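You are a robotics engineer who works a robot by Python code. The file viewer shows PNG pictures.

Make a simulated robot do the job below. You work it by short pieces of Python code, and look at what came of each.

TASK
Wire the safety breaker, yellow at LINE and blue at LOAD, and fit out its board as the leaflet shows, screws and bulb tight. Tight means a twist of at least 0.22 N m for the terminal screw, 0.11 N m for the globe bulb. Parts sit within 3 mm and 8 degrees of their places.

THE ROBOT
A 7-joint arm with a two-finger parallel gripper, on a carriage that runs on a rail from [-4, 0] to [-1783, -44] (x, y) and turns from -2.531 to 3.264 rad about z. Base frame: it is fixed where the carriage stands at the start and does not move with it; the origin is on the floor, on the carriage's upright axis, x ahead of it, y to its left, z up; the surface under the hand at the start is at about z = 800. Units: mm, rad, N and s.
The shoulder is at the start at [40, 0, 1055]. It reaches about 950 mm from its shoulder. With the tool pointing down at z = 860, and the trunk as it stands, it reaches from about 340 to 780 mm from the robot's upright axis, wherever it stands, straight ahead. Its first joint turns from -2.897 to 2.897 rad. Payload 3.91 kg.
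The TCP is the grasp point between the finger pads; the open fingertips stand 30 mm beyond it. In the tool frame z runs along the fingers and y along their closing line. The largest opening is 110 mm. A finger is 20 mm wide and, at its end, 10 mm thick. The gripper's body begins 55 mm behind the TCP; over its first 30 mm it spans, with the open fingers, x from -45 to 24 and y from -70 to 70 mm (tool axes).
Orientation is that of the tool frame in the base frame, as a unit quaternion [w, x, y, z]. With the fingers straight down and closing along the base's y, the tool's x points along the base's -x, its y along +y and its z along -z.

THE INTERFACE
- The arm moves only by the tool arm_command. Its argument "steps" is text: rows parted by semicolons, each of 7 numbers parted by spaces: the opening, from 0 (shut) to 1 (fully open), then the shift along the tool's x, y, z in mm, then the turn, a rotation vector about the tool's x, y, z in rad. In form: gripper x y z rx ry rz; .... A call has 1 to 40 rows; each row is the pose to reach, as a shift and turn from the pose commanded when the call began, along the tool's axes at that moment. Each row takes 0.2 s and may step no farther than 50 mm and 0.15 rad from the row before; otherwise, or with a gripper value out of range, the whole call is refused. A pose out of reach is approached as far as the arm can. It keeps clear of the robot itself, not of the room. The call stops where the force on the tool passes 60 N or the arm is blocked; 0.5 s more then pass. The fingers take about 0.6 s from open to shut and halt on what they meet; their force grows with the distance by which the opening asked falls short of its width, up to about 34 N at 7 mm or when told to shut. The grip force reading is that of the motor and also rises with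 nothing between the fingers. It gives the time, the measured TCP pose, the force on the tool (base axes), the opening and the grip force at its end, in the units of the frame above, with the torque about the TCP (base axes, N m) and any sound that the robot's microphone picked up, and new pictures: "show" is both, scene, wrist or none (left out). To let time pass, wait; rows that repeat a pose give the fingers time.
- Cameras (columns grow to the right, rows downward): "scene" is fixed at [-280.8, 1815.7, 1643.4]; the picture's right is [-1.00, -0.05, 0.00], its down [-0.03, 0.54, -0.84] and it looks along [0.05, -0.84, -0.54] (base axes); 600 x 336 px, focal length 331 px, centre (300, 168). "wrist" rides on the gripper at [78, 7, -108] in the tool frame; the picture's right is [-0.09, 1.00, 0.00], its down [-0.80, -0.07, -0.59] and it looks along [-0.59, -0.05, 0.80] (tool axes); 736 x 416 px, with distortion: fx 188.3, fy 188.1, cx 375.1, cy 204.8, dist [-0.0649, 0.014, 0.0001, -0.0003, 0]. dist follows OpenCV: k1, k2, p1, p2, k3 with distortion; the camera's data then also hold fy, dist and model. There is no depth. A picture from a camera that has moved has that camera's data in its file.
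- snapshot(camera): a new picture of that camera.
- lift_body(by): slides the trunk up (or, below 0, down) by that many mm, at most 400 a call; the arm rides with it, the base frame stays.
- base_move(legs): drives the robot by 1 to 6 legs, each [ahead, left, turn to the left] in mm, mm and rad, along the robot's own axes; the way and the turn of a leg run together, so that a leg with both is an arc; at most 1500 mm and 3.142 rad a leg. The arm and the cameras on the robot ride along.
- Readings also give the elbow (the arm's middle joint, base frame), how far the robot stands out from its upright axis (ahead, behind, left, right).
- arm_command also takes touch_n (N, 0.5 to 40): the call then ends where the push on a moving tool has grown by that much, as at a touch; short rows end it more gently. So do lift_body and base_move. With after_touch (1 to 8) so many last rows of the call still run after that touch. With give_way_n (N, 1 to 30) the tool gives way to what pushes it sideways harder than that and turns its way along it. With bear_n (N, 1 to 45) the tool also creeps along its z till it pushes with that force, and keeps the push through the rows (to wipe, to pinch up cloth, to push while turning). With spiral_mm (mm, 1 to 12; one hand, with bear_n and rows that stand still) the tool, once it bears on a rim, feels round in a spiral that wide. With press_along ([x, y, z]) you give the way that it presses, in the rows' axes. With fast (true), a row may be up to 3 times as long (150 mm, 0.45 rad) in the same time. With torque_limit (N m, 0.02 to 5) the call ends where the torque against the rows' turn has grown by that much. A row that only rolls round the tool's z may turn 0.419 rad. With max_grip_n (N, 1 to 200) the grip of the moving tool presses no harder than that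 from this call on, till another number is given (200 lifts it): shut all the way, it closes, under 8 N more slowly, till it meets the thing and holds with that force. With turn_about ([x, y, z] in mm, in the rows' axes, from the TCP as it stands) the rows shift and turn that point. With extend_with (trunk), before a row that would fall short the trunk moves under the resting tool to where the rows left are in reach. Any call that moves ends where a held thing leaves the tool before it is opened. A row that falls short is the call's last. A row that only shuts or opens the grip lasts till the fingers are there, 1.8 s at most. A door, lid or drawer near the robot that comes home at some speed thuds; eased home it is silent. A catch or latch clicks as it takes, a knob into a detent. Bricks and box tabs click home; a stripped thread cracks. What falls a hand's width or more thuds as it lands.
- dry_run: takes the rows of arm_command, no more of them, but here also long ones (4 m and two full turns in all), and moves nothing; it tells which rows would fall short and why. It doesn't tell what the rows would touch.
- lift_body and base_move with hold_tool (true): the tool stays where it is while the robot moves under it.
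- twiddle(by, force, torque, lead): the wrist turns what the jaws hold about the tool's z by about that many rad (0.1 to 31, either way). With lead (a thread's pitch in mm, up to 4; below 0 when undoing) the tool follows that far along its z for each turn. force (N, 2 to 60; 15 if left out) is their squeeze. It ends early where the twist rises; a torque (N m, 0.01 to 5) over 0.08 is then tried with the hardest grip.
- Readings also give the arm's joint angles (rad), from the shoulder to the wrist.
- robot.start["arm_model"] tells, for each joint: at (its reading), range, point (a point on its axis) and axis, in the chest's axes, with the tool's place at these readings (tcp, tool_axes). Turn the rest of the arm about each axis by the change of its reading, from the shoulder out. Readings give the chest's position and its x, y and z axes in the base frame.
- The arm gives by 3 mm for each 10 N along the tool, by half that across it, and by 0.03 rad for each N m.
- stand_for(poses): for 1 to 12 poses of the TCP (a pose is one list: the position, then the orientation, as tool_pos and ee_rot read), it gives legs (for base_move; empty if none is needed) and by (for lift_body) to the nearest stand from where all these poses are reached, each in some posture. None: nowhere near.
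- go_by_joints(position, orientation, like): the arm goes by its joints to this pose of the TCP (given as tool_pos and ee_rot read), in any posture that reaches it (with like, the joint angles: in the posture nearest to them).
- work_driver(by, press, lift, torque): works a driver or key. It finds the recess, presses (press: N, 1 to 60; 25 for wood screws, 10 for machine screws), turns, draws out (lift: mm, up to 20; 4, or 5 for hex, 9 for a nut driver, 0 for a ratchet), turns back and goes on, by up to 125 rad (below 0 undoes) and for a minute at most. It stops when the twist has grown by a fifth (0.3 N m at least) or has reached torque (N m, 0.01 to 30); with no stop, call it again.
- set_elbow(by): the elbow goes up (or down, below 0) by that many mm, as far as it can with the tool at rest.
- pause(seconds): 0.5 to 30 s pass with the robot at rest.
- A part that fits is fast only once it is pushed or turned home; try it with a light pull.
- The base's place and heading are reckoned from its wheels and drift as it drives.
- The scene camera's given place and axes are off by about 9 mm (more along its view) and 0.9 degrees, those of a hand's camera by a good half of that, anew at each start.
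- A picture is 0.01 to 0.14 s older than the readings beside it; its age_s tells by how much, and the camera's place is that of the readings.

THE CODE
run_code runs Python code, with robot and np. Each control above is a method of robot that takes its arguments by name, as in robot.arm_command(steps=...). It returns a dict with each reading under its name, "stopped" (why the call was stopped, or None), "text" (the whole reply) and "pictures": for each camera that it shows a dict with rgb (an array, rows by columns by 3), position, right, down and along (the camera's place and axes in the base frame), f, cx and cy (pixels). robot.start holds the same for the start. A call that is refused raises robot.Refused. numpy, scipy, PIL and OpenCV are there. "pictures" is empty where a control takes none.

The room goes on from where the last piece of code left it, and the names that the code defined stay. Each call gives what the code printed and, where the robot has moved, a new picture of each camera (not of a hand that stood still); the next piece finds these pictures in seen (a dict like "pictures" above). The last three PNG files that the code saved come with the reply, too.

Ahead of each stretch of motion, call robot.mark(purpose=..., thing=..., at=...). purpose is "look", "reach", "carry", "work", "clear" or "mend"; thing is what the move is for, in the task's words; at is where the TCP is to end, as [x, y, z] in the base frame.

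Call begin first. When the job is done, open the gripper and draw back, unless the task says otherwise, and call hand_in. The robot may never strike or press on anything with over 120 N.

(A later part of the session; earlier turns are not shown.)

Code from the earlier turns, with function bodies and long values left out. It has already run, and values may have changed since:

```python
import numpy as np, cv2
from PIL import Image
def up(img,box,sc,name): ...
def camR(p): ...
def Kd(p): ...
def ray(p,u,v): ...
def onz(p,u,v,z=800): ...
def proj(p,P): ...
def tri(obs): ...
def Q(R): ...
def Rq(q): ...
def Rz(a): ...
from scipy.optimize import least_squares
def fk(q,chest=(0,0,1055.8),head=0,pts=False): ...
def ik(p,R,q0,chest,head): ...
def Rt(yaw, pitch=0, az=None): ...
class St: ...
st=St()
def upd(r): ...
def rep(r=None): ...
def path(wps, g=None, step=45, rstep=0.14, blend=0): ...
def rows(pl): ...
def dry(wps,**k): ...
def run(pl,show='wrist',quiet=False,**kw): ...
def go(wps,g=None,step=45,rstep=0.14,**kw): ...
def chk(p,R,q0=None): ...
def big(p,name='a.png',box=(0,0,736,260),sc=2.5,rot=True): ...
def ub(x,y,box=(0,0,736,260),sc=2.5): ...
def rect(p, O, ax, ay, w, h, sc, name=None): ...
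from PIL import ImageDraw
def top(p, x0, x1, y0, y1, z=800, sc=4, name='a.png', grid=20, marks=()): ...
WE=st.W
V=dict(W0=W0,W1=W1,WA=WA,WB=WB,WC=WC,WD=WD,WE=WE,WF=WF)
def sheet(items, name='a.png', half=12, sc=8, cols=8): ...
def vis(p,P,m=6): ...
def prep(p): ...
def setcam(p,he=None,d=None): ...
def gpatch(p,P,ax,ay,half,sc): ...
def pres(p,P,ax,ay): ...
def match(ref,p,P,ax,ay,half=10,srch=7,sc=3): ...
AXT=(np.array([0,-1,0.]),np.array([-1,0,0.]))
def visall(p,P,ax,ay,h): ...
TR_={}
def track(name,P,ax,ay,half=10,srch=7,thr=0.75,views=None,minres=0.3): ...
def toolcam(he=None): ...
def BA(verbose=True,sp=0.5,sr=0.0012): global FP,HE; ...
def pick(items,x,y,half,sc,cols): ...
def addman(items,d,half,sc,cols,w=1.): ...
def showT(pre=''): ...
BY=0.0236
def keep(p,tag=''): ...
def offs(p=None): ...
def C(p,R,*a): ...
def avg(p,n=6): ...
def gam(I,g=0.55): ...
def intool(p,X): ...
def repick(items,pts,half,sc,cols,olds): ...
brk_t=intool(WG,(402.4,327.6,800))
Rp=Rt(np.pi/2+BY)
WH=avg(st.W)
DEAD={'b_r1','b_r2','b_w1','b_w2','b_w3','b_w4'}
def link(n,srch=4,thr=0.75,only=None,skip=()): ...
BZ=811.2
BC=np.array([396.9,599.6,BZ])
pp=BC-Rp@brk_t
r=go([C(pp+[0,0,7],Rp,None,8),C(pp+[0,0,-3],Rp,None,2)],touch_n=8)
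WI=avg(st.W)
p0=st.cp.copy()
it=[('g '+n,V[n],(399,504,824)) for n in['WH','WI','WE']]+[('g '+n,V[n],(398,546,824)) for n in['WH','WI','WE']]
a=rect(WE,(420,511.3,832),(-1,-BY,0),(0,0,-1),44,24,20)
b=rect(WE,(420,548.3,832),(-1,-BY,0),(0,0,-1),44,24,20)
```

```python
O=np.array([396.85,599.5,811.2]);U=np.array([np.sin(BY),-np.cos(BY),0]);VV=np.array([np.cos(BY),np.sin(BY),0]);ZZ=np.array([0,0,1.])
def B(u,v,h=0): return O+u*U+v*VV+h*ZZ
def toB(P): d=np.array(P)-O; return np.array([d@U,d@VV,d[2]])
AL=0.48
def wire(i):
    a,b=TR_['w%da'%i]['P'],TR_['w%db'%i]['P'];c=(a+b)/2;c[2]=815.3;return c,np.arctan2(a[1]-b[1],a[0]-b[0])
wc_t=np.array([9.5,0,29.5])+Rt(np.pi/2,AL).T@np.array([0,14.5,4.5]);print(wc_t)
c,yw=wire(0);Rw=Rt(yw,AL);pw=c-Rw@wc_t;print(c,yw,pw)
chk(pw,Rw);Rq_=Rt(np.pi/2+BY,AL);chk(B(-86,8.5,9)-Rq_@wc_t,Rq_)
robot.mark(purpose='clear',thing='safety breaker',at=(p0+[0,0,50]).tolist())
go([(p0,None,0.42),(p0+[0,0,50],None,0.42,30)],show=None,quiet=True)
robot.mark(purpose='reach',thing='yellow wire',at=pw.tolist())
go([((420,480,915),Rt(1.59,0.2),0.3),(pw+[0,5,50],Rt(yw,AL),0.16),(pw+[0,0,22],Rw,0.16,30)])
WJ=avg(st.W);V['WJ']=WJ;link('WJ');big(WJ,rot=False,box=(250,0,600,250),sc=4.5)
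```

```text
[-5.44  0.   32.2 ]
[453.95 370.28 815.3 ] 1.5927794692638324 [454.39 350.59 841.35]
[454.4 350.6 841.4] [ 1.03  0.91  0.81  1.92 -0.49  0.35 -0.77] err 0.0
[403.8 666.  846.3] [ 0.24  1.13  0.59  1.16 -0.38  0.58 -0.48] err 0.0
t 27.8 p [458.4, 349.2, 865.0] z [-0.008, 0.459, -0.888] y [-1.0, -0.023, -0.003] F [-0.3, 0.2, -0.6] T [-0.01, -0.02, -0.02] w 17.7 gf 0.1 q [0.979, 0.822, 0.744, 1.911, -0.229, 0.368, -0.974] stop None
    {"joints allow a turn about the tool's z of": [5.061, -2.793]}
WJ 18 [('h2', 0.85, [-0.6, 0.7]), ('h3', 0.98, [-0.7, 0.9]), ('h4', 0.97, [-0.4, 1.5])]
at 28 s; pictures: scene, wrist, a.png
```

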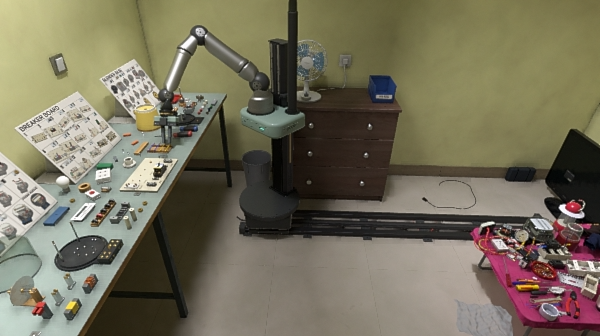

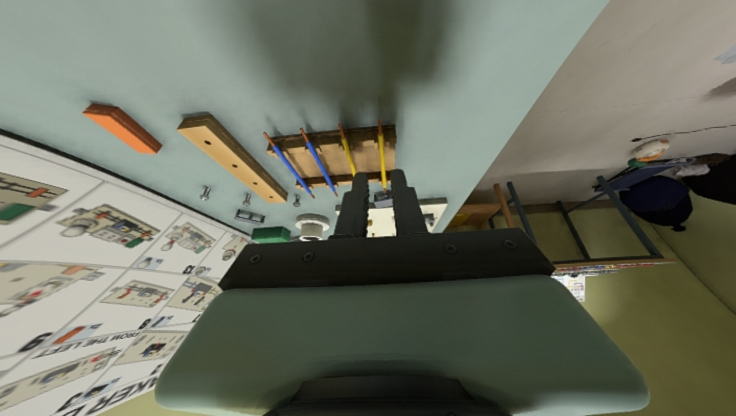

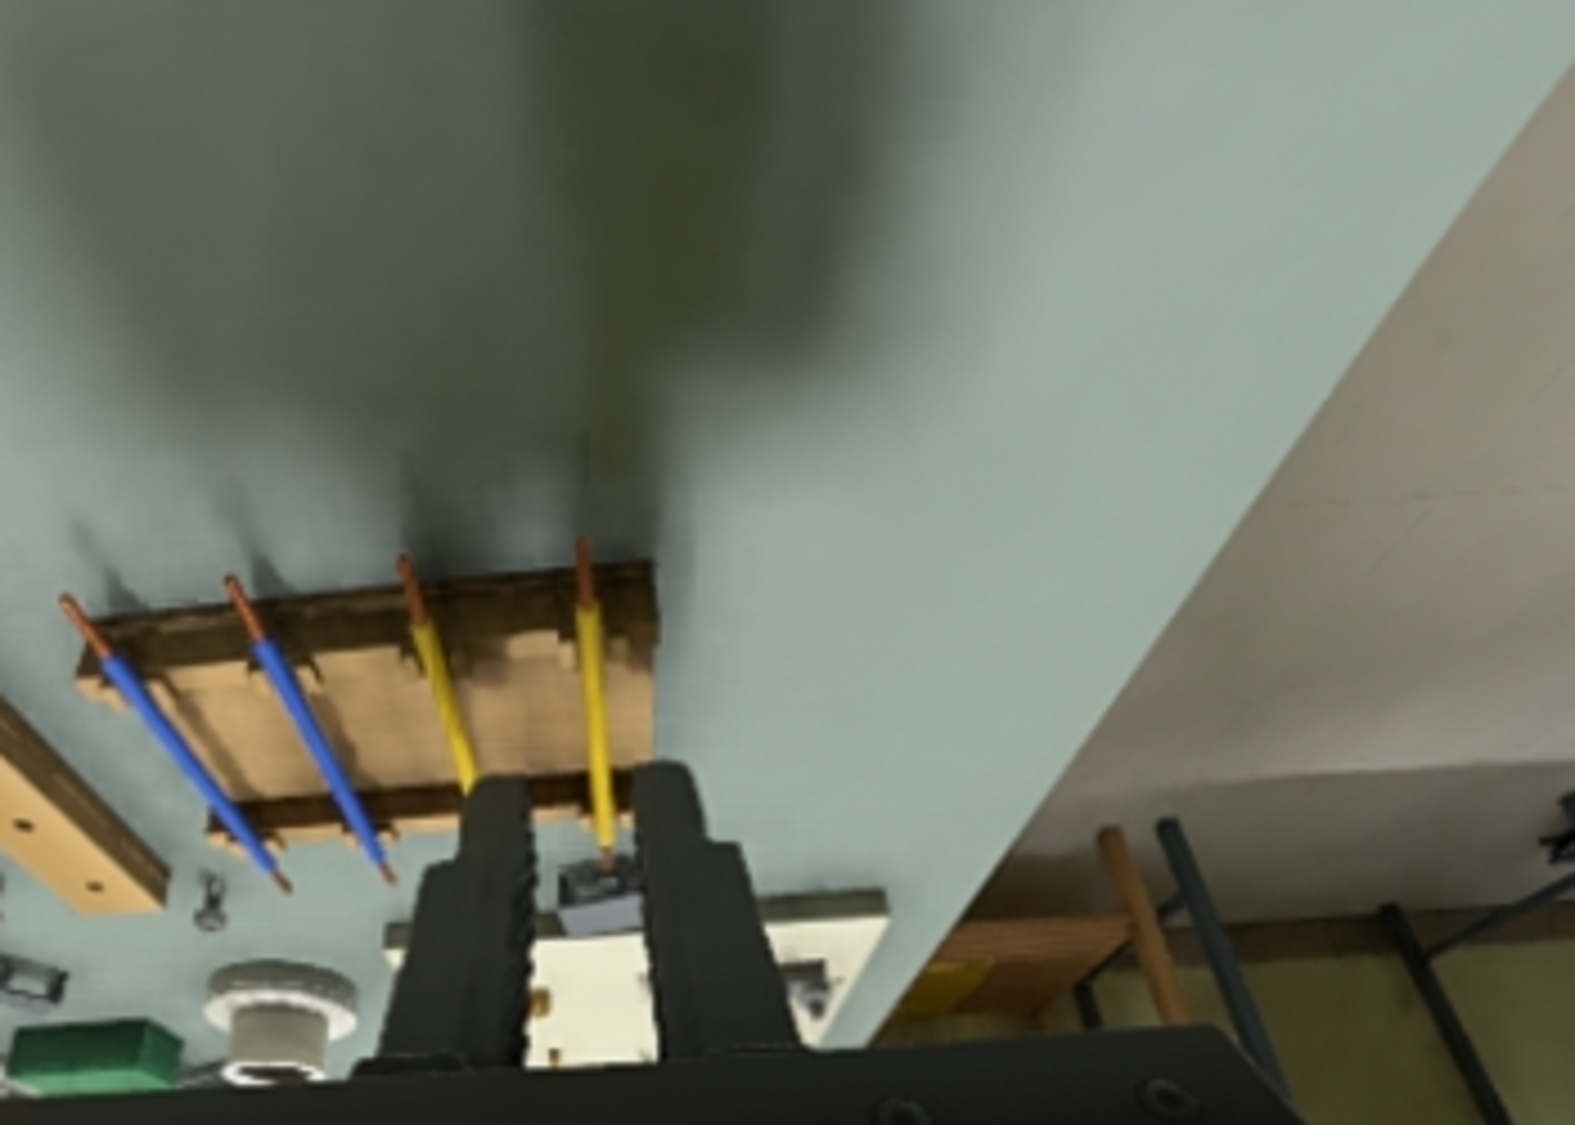

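```python
def run(pl,show='wrist',quiet=False,**kw):
    while pl:
        ch,pl=pl[:40],pl[40:]
        a=dict(kw)
        if show and not pl: a['show']=show
        c0,cR0=st.cp.copy(),st.cR.copy();m0=st.p.copy()
        r=upd(robot.arm_command(steps=rows(ch),**a))
        st.g=ch[-1][0]
        if r['stopped'] and 'touch_n' in kw and 'after_touch' not in kw and 'row' in r['stopped']:
            import re;i=int(re.search(r'row (\d+)',r['stopped']).group(1))-1
            pts=[c0]+[c[1] for c in ch[:i+1]];best=None
            for j in range(max(0,i-4),i+1):
                a_,b_=pts[j],pts[j+1];d=b_-a_;t=np.clip((st.p-a_)@d/max(d@d,1e-9),0 if j>max(0,i-4) else -3,1);x=a_+t*d
                if best is None or np.linalg.norm(x-st.p)<best[0]: best=(np.linalg.norm(x-st.p),x,ch[j][2])
            st.cp,st.cR=best[1],best[2].copy();st.g=ch[i][0]
        elif r['stopped'] or any(k in kw for k in('bear_n','give_way_n','spiral_mm')) or any('reach' in k for k in r):
            st.cp,st.cR=st.p.copy(),st.R.copy()
        else: st.cp,st.cR=ch[-1][1].copy(),ch[-1][2].copy()
        if r['stopped']: break
    if 'wrist' in r['pictures']: st.W=keep(r['pictures']['wrist'])
    if not quiet: rep()
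    return r
def rep(r=None):
    r=r or st.r
    print('t',r.get('clock'),'p',r['tool_pos'],'z',st.R[:,2].round(3).tolist(),'y',st.R[:,1].round(3).tolist(),'F',r['wrist_force'],'T',r.get('torque'),'w',r['gripper_width'],'gf',r['finger_force'],'q',r['joint angles'])
    known={'stopped','text','clock','tool_pos','ee_rot','wrist_force','torque','gripper_width','finger_force','joint angles','elbow','trunk travel left (down, up)','robot x, y, heading','stands out','chest position','chest axes','pictures','arm_model',"joints allow a turn about the tool's z of"}
    ex={k:v for k,v in r.items() if k not in known}
    if ex or r['stopped']: print('   ',ex,'' if ex else r['stopped'])
def loc(n,use=None):
    # pose of one picture against the fixed map
    p=V[n];ob=[(t['P'],t['obs'][n],t.get('w',0.5 if k[0]=='L' else 1.)) for k,t in TR_.items() if n in t['obs']]
    X=np.array([o[0] for o in ob]);uv=np.array([o[1] for o in ob]);w=np.array([o[2] for o in ob])
    def f(d):
        setcam(p,d=d*[1,1,1,.001,.001,.001]);return np.r_[d/[.55,.55,.55,1.3,1.3,1.3],((proj(p,X)-uv)*w[:,None]/.3).ravel() if len(ob) else []]
    r=least_squares(f,np.zeros(6),loss='soft_l1',f_scale=2,diff_step=None);p['d']=r.x*[1,1,1,.001,.001,.001];setcam(p)
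    print('loc',n,len(ob),'d',r.x,'med',np.median(np.linalg.norm(proj(p,X)-uv,axis=1)).round(2) if len(ob) else None,'ep',p['ep'])
NV=[0]
def look(n=4,**k):
    NV[0]+=1;nm='V%d'%NV[0];p=avg(st.W,n);V[nm]=p;p['name']=nm;link(nm,**k);loc(nm);offs(p);return p
def overlay(p,pts,box,sc,name='a.png',g=1,lines=()):
    I=Image.fromarray(p['rgb']).crop(box).resize((int((box[2]-box[0])*sc),int((box[3]-box[1])*sc)),Image.BICUBIC)
    I=gam(I,g);d=ImageDraw.Draw(I);f=lambda P:tuple((proj(p,P)+.5-box[:2])*sc)
    for P in pts:
        u,v=f(P);d.line([(u-6,v),(u+6,v)],fill='lime');d.line([(u,v-6),(u,v+6)],fill='lime')
    for L in lines:
        for a,b in zip(L[:-1],L[1:]): d.line([f(np.array(a)+(np.array(b)-a)*t) for t in np.linspace(0,1,8)],fill='red')
    if name: I.save(name)
    return I
loc('WJ');offs(WJ)
overlay(WJ,[TR_['w%d%s'%(i,e)]['P'] for i in range(4) for e in 'ab'],(250,100,420,220),9)
```

```text
loc WJ 18 d [-0.6  -0.47 -0.45  1.25  1.88 -0.76] med 0.39 ep [457.94 349.01 864.37]
est [457.94 349.01 864.37] offset [-3.55  1.58 -1.02] [1.41 1.69 0.1 ]
at 28 s; pictures: a.png
```

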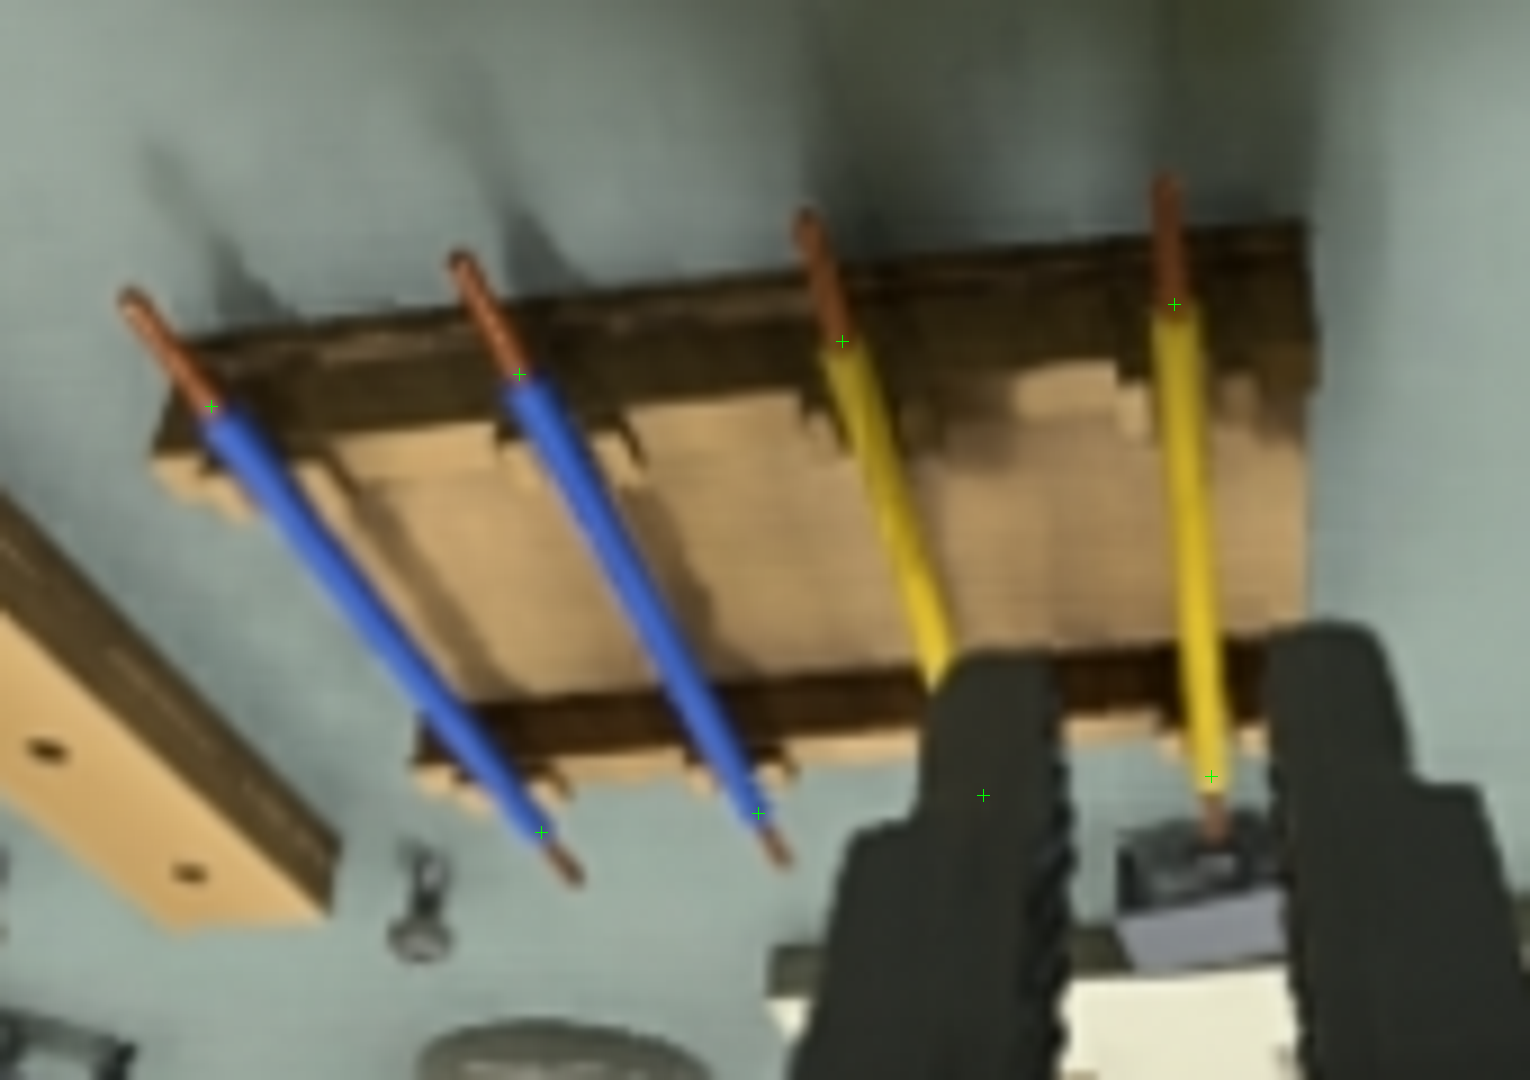

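```python
go([C(pw+[0,0,8],Rw,0.14,20),C(pw,Rw,0.14,8),C(pw,Rw,0.14),C(pw,Rw,0.0)])
p=look(skip=['w0a','w0b']);G1=p
overlay(p,[c+np.array([np.cos(yw),np.sin(yw),0])*t for t in(-50,-37,0)],(300,100,460,220),9)
```

```text
t 29.0 p [452.3, 351.1, 841.0] z [-0.008, 0.459, -0.888] y [-1.0, -0.023, -0.003] F [-0.1, 0.2, -0.1] T [0.02, 0.02, 0.01] w 2.6 gf 34.4 q [0.951, 0.857, 0.71, 1.922, -0.244, 0.316, -0.969]
    {'mean force': [0.09, -0.12, 0.16]} 
V1 16 [('h2', 0.81, [0.4, -0.4]), ('h3', 0.96, [0.5, -0.4]), ('h4', 0.97, [1.0, -0.2])]
loc V1 16 d [ 0.17 -0.18  0.55  0.26  0.7  -0.78] med 0.39 ep [452.72 350.93 841.03]
est [452.72 350.93 841.03] offset [-1.89  1.24 -0.69] [4.39 3.71 0.1 ]
at 29 s; pictures: scene, wrist, a.png
```

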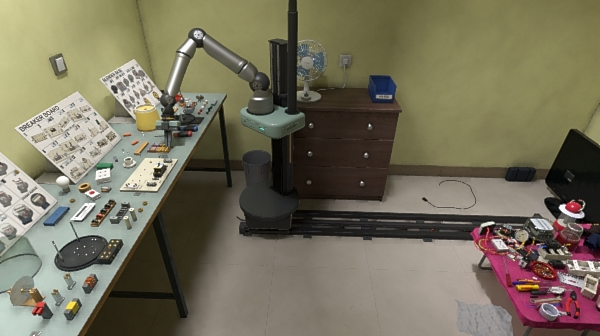

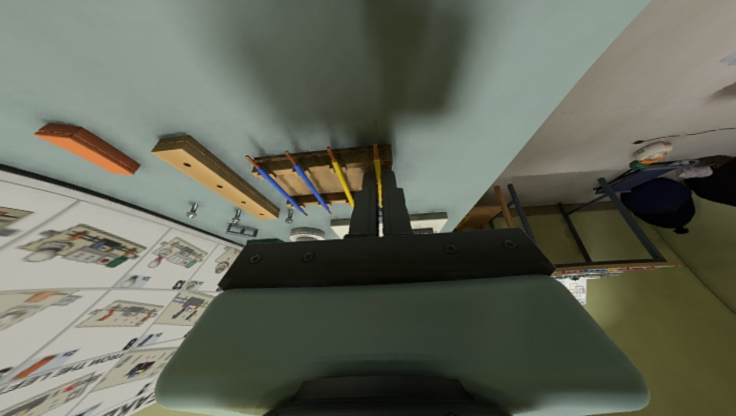

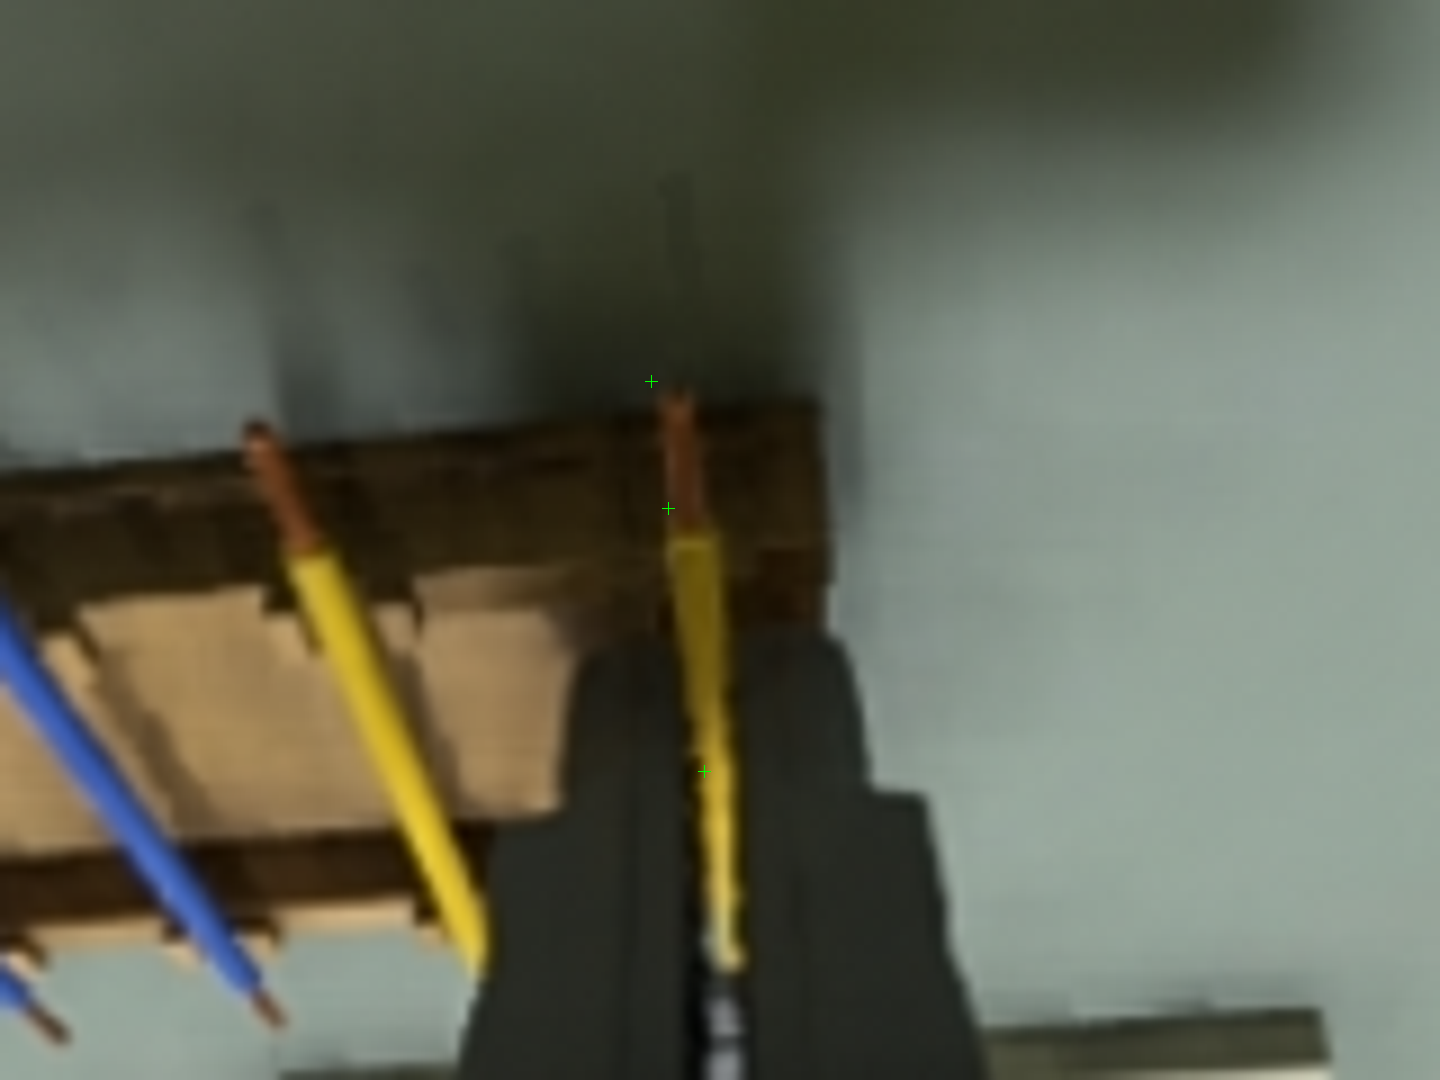

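```python
wt=intool(G1,c);wt[1]=0;wd=G1['eR'].T@np.array([np.cos(yw),np.sin(yw),0]);wd[1]=0;print(wt,wd)
Rl=Rt(np.pi/2+BY,np.arctan2(wd[2],-wd[0]));print(Rl@wd)
ps=B(-86.5,8.5,9)-Rl@wt
robot.mark(purpose='carry',thing='yellow wire',at=ps.tolist())
go([(st.cp+[0,0,15],None,None,15),(st.cp+[-5,30,62],None),((415,600,905),Rl),(ps+[0,0,45],Rl),(ps+[0,0,16],Rl,None,20)])
p=look()
def brk_lines():
    L=[]
    for s_ in(-1,1):
        for v in(-8.5,8.5):
            L.append([B(s_*28.2+4.6*np.cos(a),v+4.6*np.sin(a),22.2) for a in np.linspace(0,2*np.pi,13)])
        L.append([B(s_*51,-14,10.5),B(s_*55,-14,10.5),B(s_*55,14,10.5),B(s_*51,14,10.5),B(s_*51,-14,10.5)])
        L.append([B(s_*88,-19,11.3),B(s_*102,-19,11.3),B(s_*102,19,11.3),B(s_*88,19,11.3),B(s_*88,-19,11.3)])
    L.append([B(-19,-16,41),B(19,-16,41),B(19,16,41),B(-19,16,41),B(-19,-16,41)]);return L
overlay(p,[p['ep']+p['eR']@(wt+wd*t) for t in(-50,-37,0)],(280,20,500,240),6,lines=brk_lines(),g=.8)
```

```text
[-5.35  0.   31.73] [-0.89  0.    0.46]
[-0.02  1.   -0.  ]
t 31.9 p [403.6, 667.3, 860.3] z [-0.011, 0.456, -0.89] y [-1.0, -0.025, -0.0] F [0.5, 0.2, 1.2] T [-0.03, 0.0, 0.0] w 2.6 gf 34.0 q [0.199, 1.098, 0.529, 1.143, -0.278, 0.602, -0.532]
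V2 4 [('tSOCK', 0.91, [0.6, 1.3]), ('s1', 0.88, [5.3, 2.2]), ('s2', 0.84, [6.2, 2.6]), ('tET', 0.9, [0.7, 1.6])]
loc V2 4 d [ 0.44 -0.54 -0.03 -0.12  1.07 -4.83] med 0.28 ep [404.21 666.46 860.84]
est [404.21 666.46 860.84] offset [-0.45  0.4   1.09] [ 3.85 -0.81  4.64]
at 32 s; pictures: scene, wrist, a.png
```

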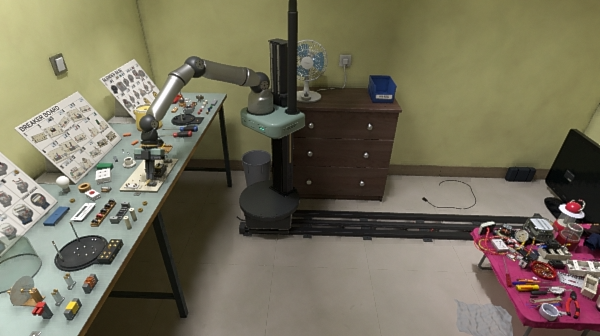

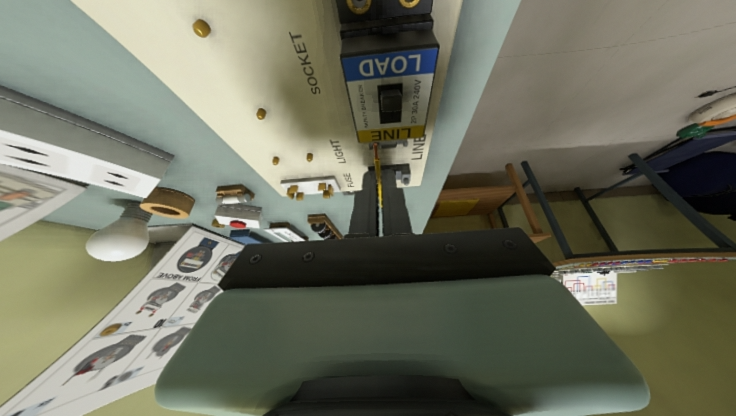

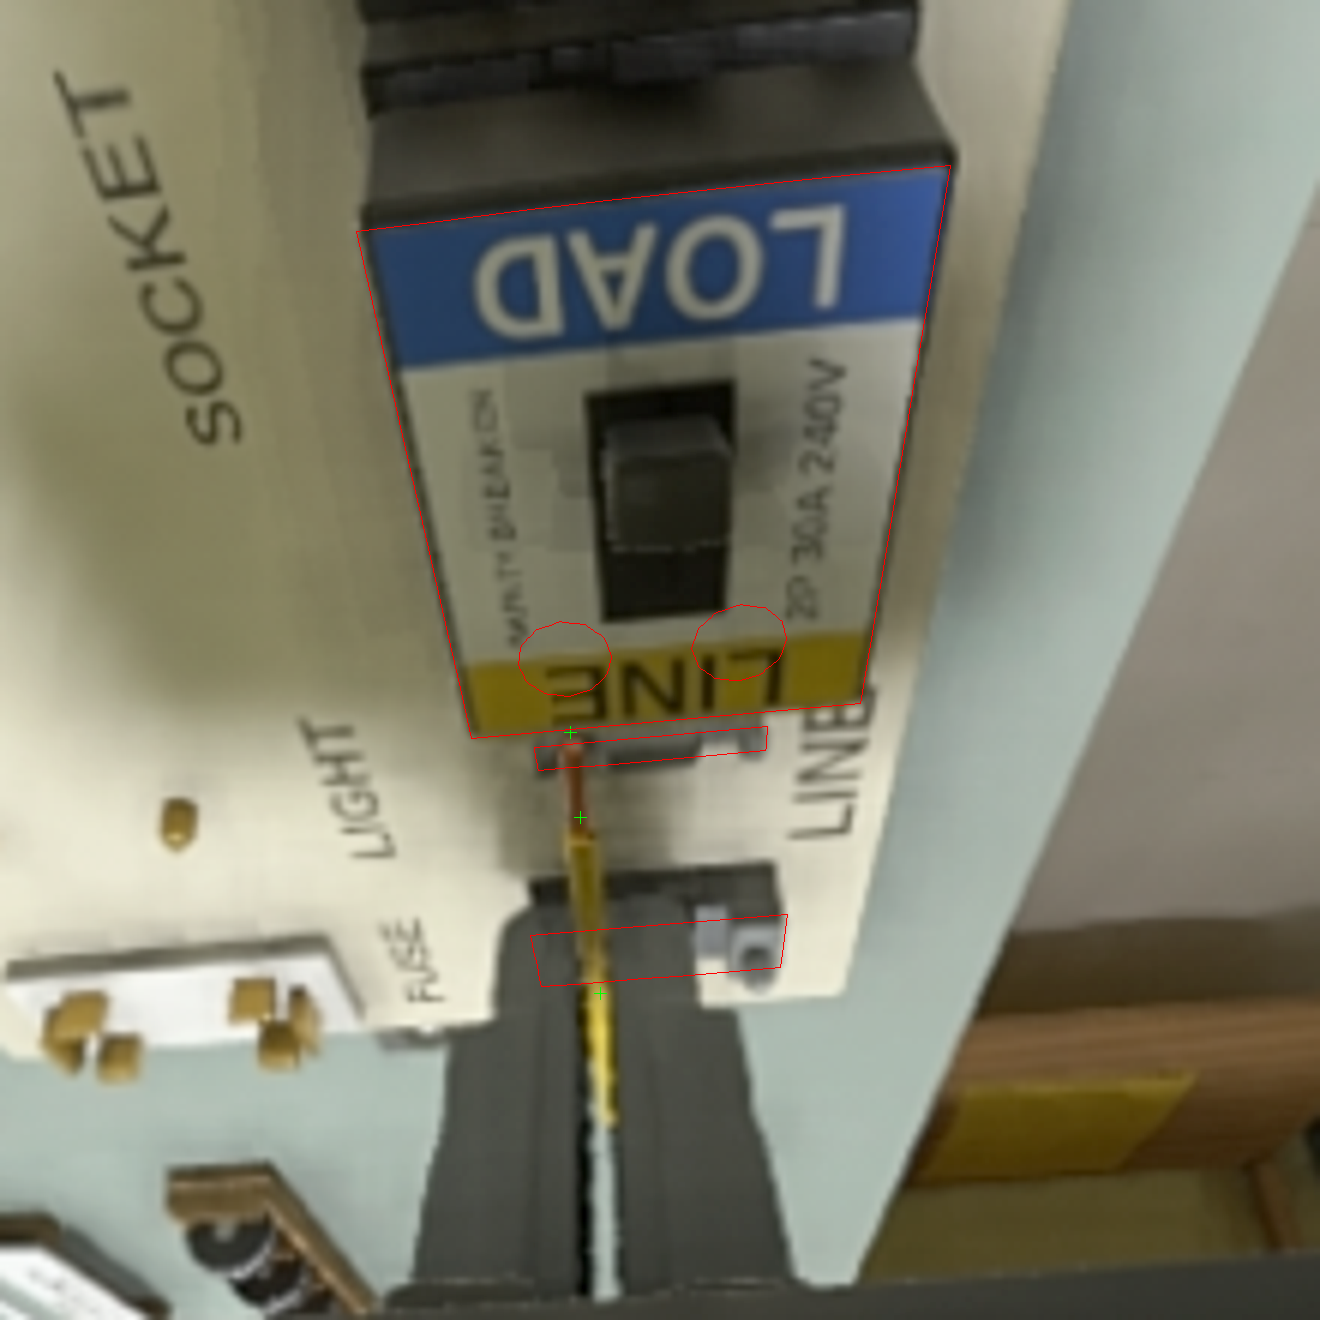

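```python
for k in('s1','s2'): TR_[k]['obs'].pop('V2',None)
DEAD|={'w0a','w0b'}
loc('V2')
for k,P in {'tSO':(440,610,811.2),'tCK':(440,601,811.2),'tLI':(438,676,811.2),'tHT':(438,663,811.2),'tFU':(437,714,811.2),'tLINE':(372,672,811.2)}.items(): track(k,P,*AXT,half=8,srch=3,thr=0.7,views=['WE','WH','WA','V2','WI'])
for k,P in {'kLO':B(15,-7,41),'kAD':B(15,7,41),'kLI':B(-15,-6,41),'kNE':B(-15,6,41)}.items(): track(k,P,*AXT,half=4,srch=2,thr=0.7,views=['V2','WI'])
BA();showT('t');showT('k');p=V['V2'];offs(p)
it=[('a '+n,V[n],P) for P in [B(-75,82,0),B(-108,82,6)] for n in['WA','V2','W0']]
sheet(it,'b.png',half=30,sc=9,cols=3)
overlay(p,[p['ep']+p['eR']@(wt+wd*t) for t in(-50,-37,0)],(340,120,440,200),14,lines=brk_lines()+[[B(-34,v,7),B(-102,v,7)] for v in(-11.3,-5.7,5.7,11.3)],g=.8)
```

```text
loc V2 2 d [ 0.09 -0.61 -0.14 -0.08 -0.   -0.05] med 0.09 ep [403.86 666.4  860.73]
HE [-1.71 -2.51  0.75] [4.79 6.96 3.72] sd [0.23 0.15 0.43] [0.64 1.   0.77] FP [ 0.45  0.78 -0.78] fing [-0.22  0.05 -0.05  0.96 -0.41  0.35 -0.22 -0.24 -0.28 -0.08  0.17  0.4   0.22 -0.31 -0.6  -1.35]
W0 [-0.29 -0.29  0.03] [ 0.12 -0.04 -0.2 ] 15 med err 0.12
W1 [ 0.   -0.1   0.01] [-0.12  0.06 -0.06] 6 med err 0.32
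WA [-0.51  0.02  0.01] [ 0.31 -0.77  0.36] 29 med err 0.13
WB [ 0.25 -0.53 -0.22] [-0.66 -0.08 -0.13] 54 med err 0.07
WC [-0.41  0.61  0.39] [0.52 0.1  0.38] 20 med err 0.08
WD [-0.18  0.19  0.08] [ 0.23  0.85 -0.06] 42 med err 0.06
WE [ 1.11  0.08 -0.2 ] [ 0.37  0.23 -0.32] 32 med err 0.04
WF [ 0.08 -0.02  0.07] [-0.19 -0.09  0.35] 18 med err 0.11
WG [ 0.41 -0.58  0.09] [-0.11  0.02 -1.13] 11 med err 0.07
WH [-0.56  0.59 -0.05] [ 0.05  0.91 -1.13] 17 med err 0.1
WI [ 0.15  0.18 -0.15] [0.09 0.12 0.69] 18 med err 0.06
WJ [-0.55 -0.15 -0.51] [0.26 0.59 0.08] 18 med err 0.06
V1 [0.18 0.07 0.52] [-0.06 -0.61  0.05] 16 med err 0.05
V2 [ 0.07 -0.36 -0.08] [-0.01 -0.11  0.13] 11 med err 0.03
tLAMP [444.05 511.74 811.46] {'WE': 0.13, 'W0': 0.06, 'WH': 0.06, 'WI': 0.01}
tSOCK [442.   600.05 811.77] {'WE': 0.12, 'W0': 0.16, 'WH': 0.13, 'WI': 0.08, 'V2': 0.03}
tLO [376.19 536.78 811.4 ] {'WH': 0.1, 'WE': 0.04, 'WI': 0.12}
tAD [376.18 522.76 811.56] {'WH': 0.11, 'WE': 0.01, 'WI': 0.09}
tLA [440.21 518.66 811.55] {'WH': 0.02, 'WE': 0.01, 'WI': 0.02}
tMP [440.23 505.62 811.25] {'WH': 0.07, 'WE': 0.12, 'WI': 0.02}
tET [438.29 591.86 811.68] {'WE': 0.02, 'WH': 0.03, 'WI': 0.06, 'V2': 0.03}
tSO [439.85 609.86 811.84] {'V2': 0.03, 'WE': 0.03, 'WA': 0.06}
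tCK [439.9  600.95 811.69] {'V2': 0.04, 'WE': 0.05, 'WH': 0.15, 'WA': 0.12, 'WI': 0.06}
tLI [437.92 675.52 811.97] {'WA': 0.0, 'V2': 0.0}
tHT [437.92 662.58 811.96] {'WA': 0.01, 'V2': 0.02}
tFU [436.96 713.6  811.72] {'WA': 0.04, 'V2': 0.08}
kLO [390.32 584.   853.19] {'V2': 0.02, 'WI': 0.05}
kAD [404.17 584.37 853.1 ] {'V2': 0.02, 'WI': 0.04}
kLI [390.53 614.03 852.79] {'V2': 0.04, 'WI': 0.07}
kNE [402.45 613.5  853.69] {'V2': 0.03, 'WI': 0.06}
est [403.84 666.64 860.78] offset [-0.08  0.22  1.15] [ 3.75  0.37 -0.32]
at 32 s; pictures: b.png, a.png
```

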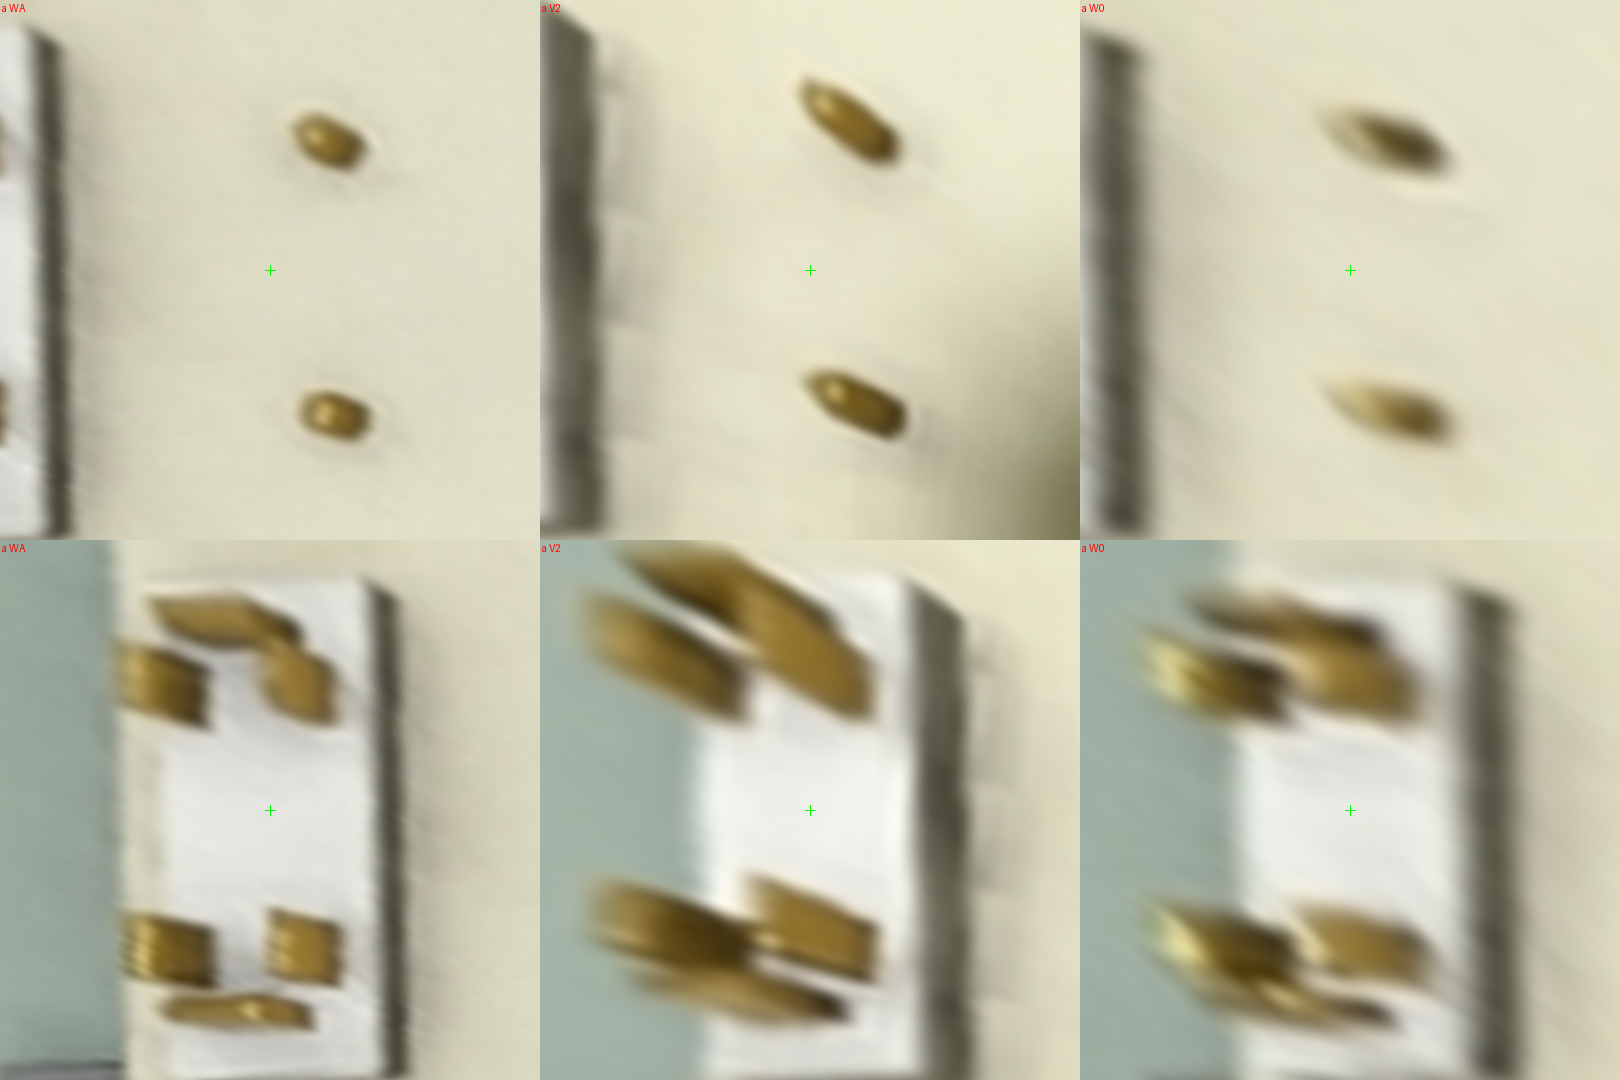

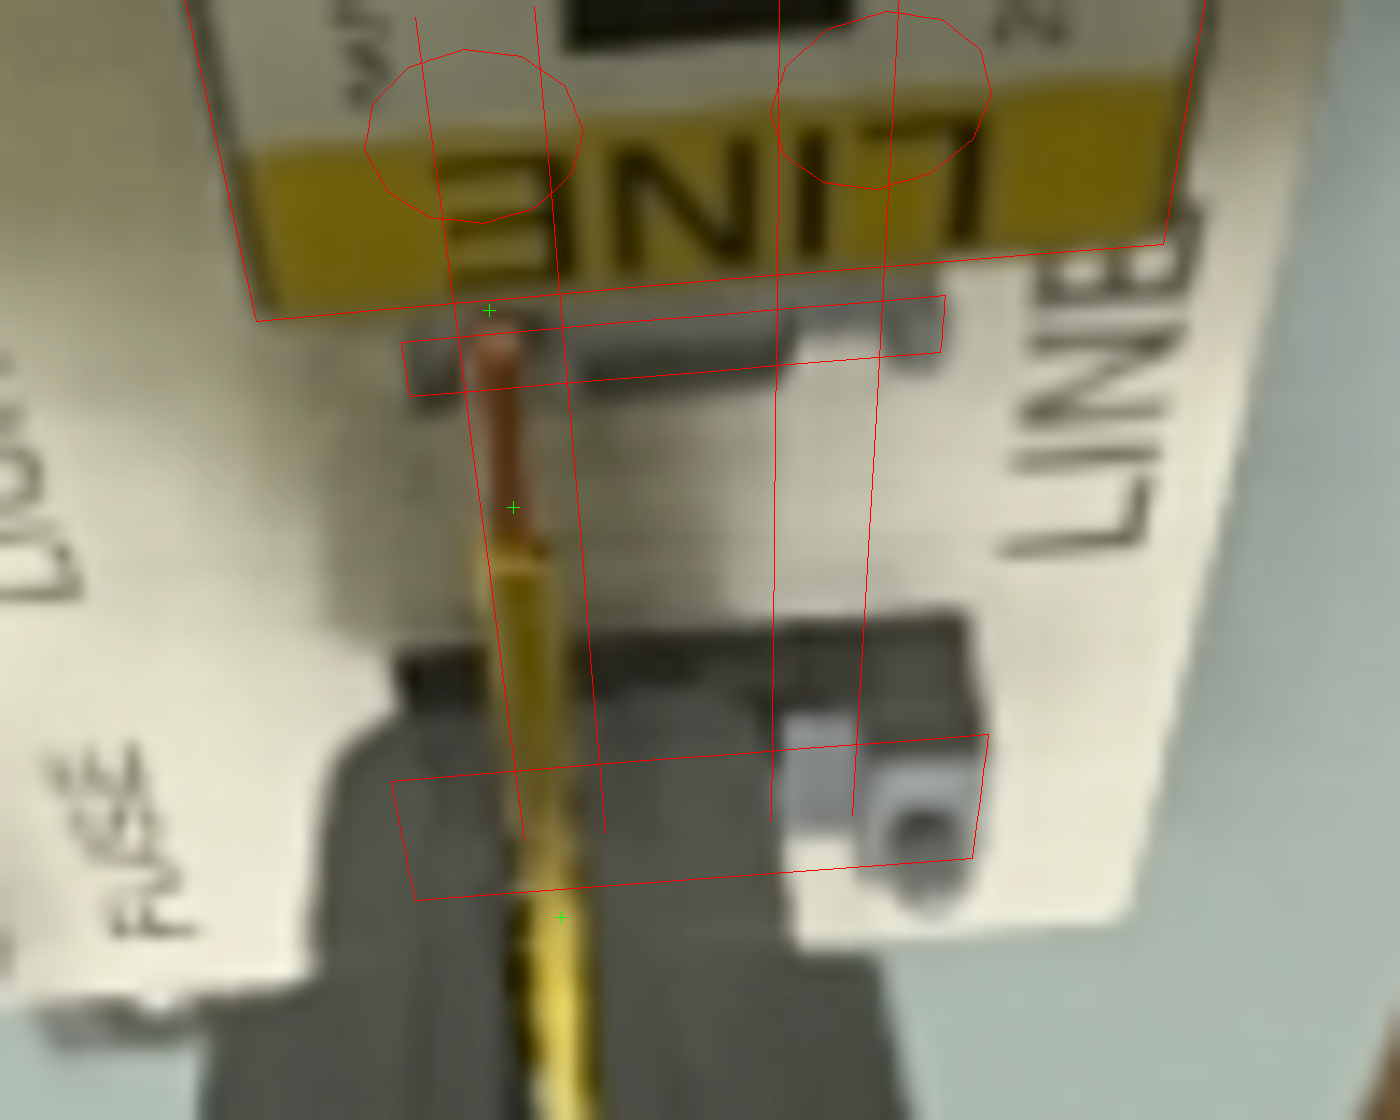

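```python
O[2]=811.65
def px(x,y,box,sc): return box[0]+x/sc-.5,box[1]+y/sc-.5
def onplane(p,uv,P0,n):
    r=ray(p,*uv);o=p['position'];return o+r*((np.array(P0)-o)@n)/(r@n)
bx=(340,120,440,200)
for nm,(x,y),u in[('floor near',(818,713),-88),('floor far',(818,836),-102),('top near',(920,757),-88),('base near',(900,610),-88),('comb top far',(915,370),-55),('comb floor far',(835,338),-55),('groove r',(860,740),-88)]:
    print(nm,toB(onplane(p,px(x,y,bx,14),B(u,0),U)))
cw=p['ep']+p['eR']@wt;dw=p['eR']@wd
for nm,(x,y),t in[('tip',(497,342),-50),('ins',(515,548),-37)]:
    X=onplane(p,px(x,y,bx,14),cw+dw*t,dw);print(nm,toB(X),X-(cw+dw*t))
print(toB(cw),toB(cw+dw*50),toB(cw-dw*50))
```

```text
floor near [-88.    -8.46   8.14]
floor far [-102.     -8.79    8.06]
top near [-88.   -14.51  12.17]
base near [-88.   -14.52   0.38]
comb top far [-55.   -12.52  11.15]
comb floor far [-55.    -8.61   8.43]
groove r [-88.  -10.9  10.5]
tip [-36.19   8.34  25.43] [-0.25  0.    1.92]
ins [-49.19   8.59  25.97] [0.01 0.01 2.5 ]
[-86.18   8.57  23.33] [-136.18    8.56   23.14] [-36.18   8.59  23.51]
at 32 s; pictures: none, as the robot has not moved
```

```python
wt1=wt+p['eR'].T@np.array([0,0,1.5]);ps=B(-85.8,8.5,10.15)-Rl@wt1;print(ps)
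r=go([C(ps+[0,0,6],Rl,None,5),C(ps,Rl,None,1.5)],touch_n=2.5)
p=look();cw=p['ep']+p['eR']@wt1;dw=p['eR']@wd;print(toB(cw),toB(cw+dw*50),toB(cw-dw*50))
overlay(p,[cw+dw*t for t in(-50,-37,0,37)],(330,130,450,220),12,lines=brk_lines()+[[B(-34,v,8),B(-102,v,8)] for v in(-11.3,-5.7,5.7,11.3)],g=.7)
```

```text
[403.78 666.17 846.04]
t 33.7 p [404.9, 667.3, 848.4] z [-0.011, 0.456, -0.89] y [-1.0, -0.025, -0.0] F [-1.5, 0.9, 0.6] T [-0.02, 0.0, 0.04] w 2.6 gf 34.2 q [0.197, 1.117, 0.525, 1.141, -0.279, 0.586, -0.539]
    {'stopped in row 6': "the force on the tool changed by as much as was asked; the commanded pose now lies on the row's line, as far along as the tool got"} 
V3 10 [('tSOCK', 0.95, [0.8, 1.8]), ('tET', 0.96, [0.9, 2.1]), ('tSO', 0.95, [0.7, 1.5]), ('tCK', 0.96, [0.7, 1.8]), ('tLI', 0.94, [0.3, 0.6]), ('tHT', 0.95, [0.3, 0.8]), ('kLO', 0.95, [-0.0, 2.6]), ('kAD', 0.96, [0.5, 2.5]), ('kLI', 0.91, [0.1, 1.4]), ('kNE', 0.96, [0.2, 1.2])]
loc V3 10 d [ 0.09 -0.79 -0.07 -0.34  0.22 -0.26] med 0.08 ep [404.43 666.11 848.4 ]
est [404.43 666.11 848.4 ] offset [-0.73  0.28 -0.  ] [ 7.72 -0.83 -0.96]
[-85.64   9.11  12.44] [-135.64    9.08   12.25] [-35.64   9.14  12.64]
at 34 s; pictures: scene, wrist, a.png
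```

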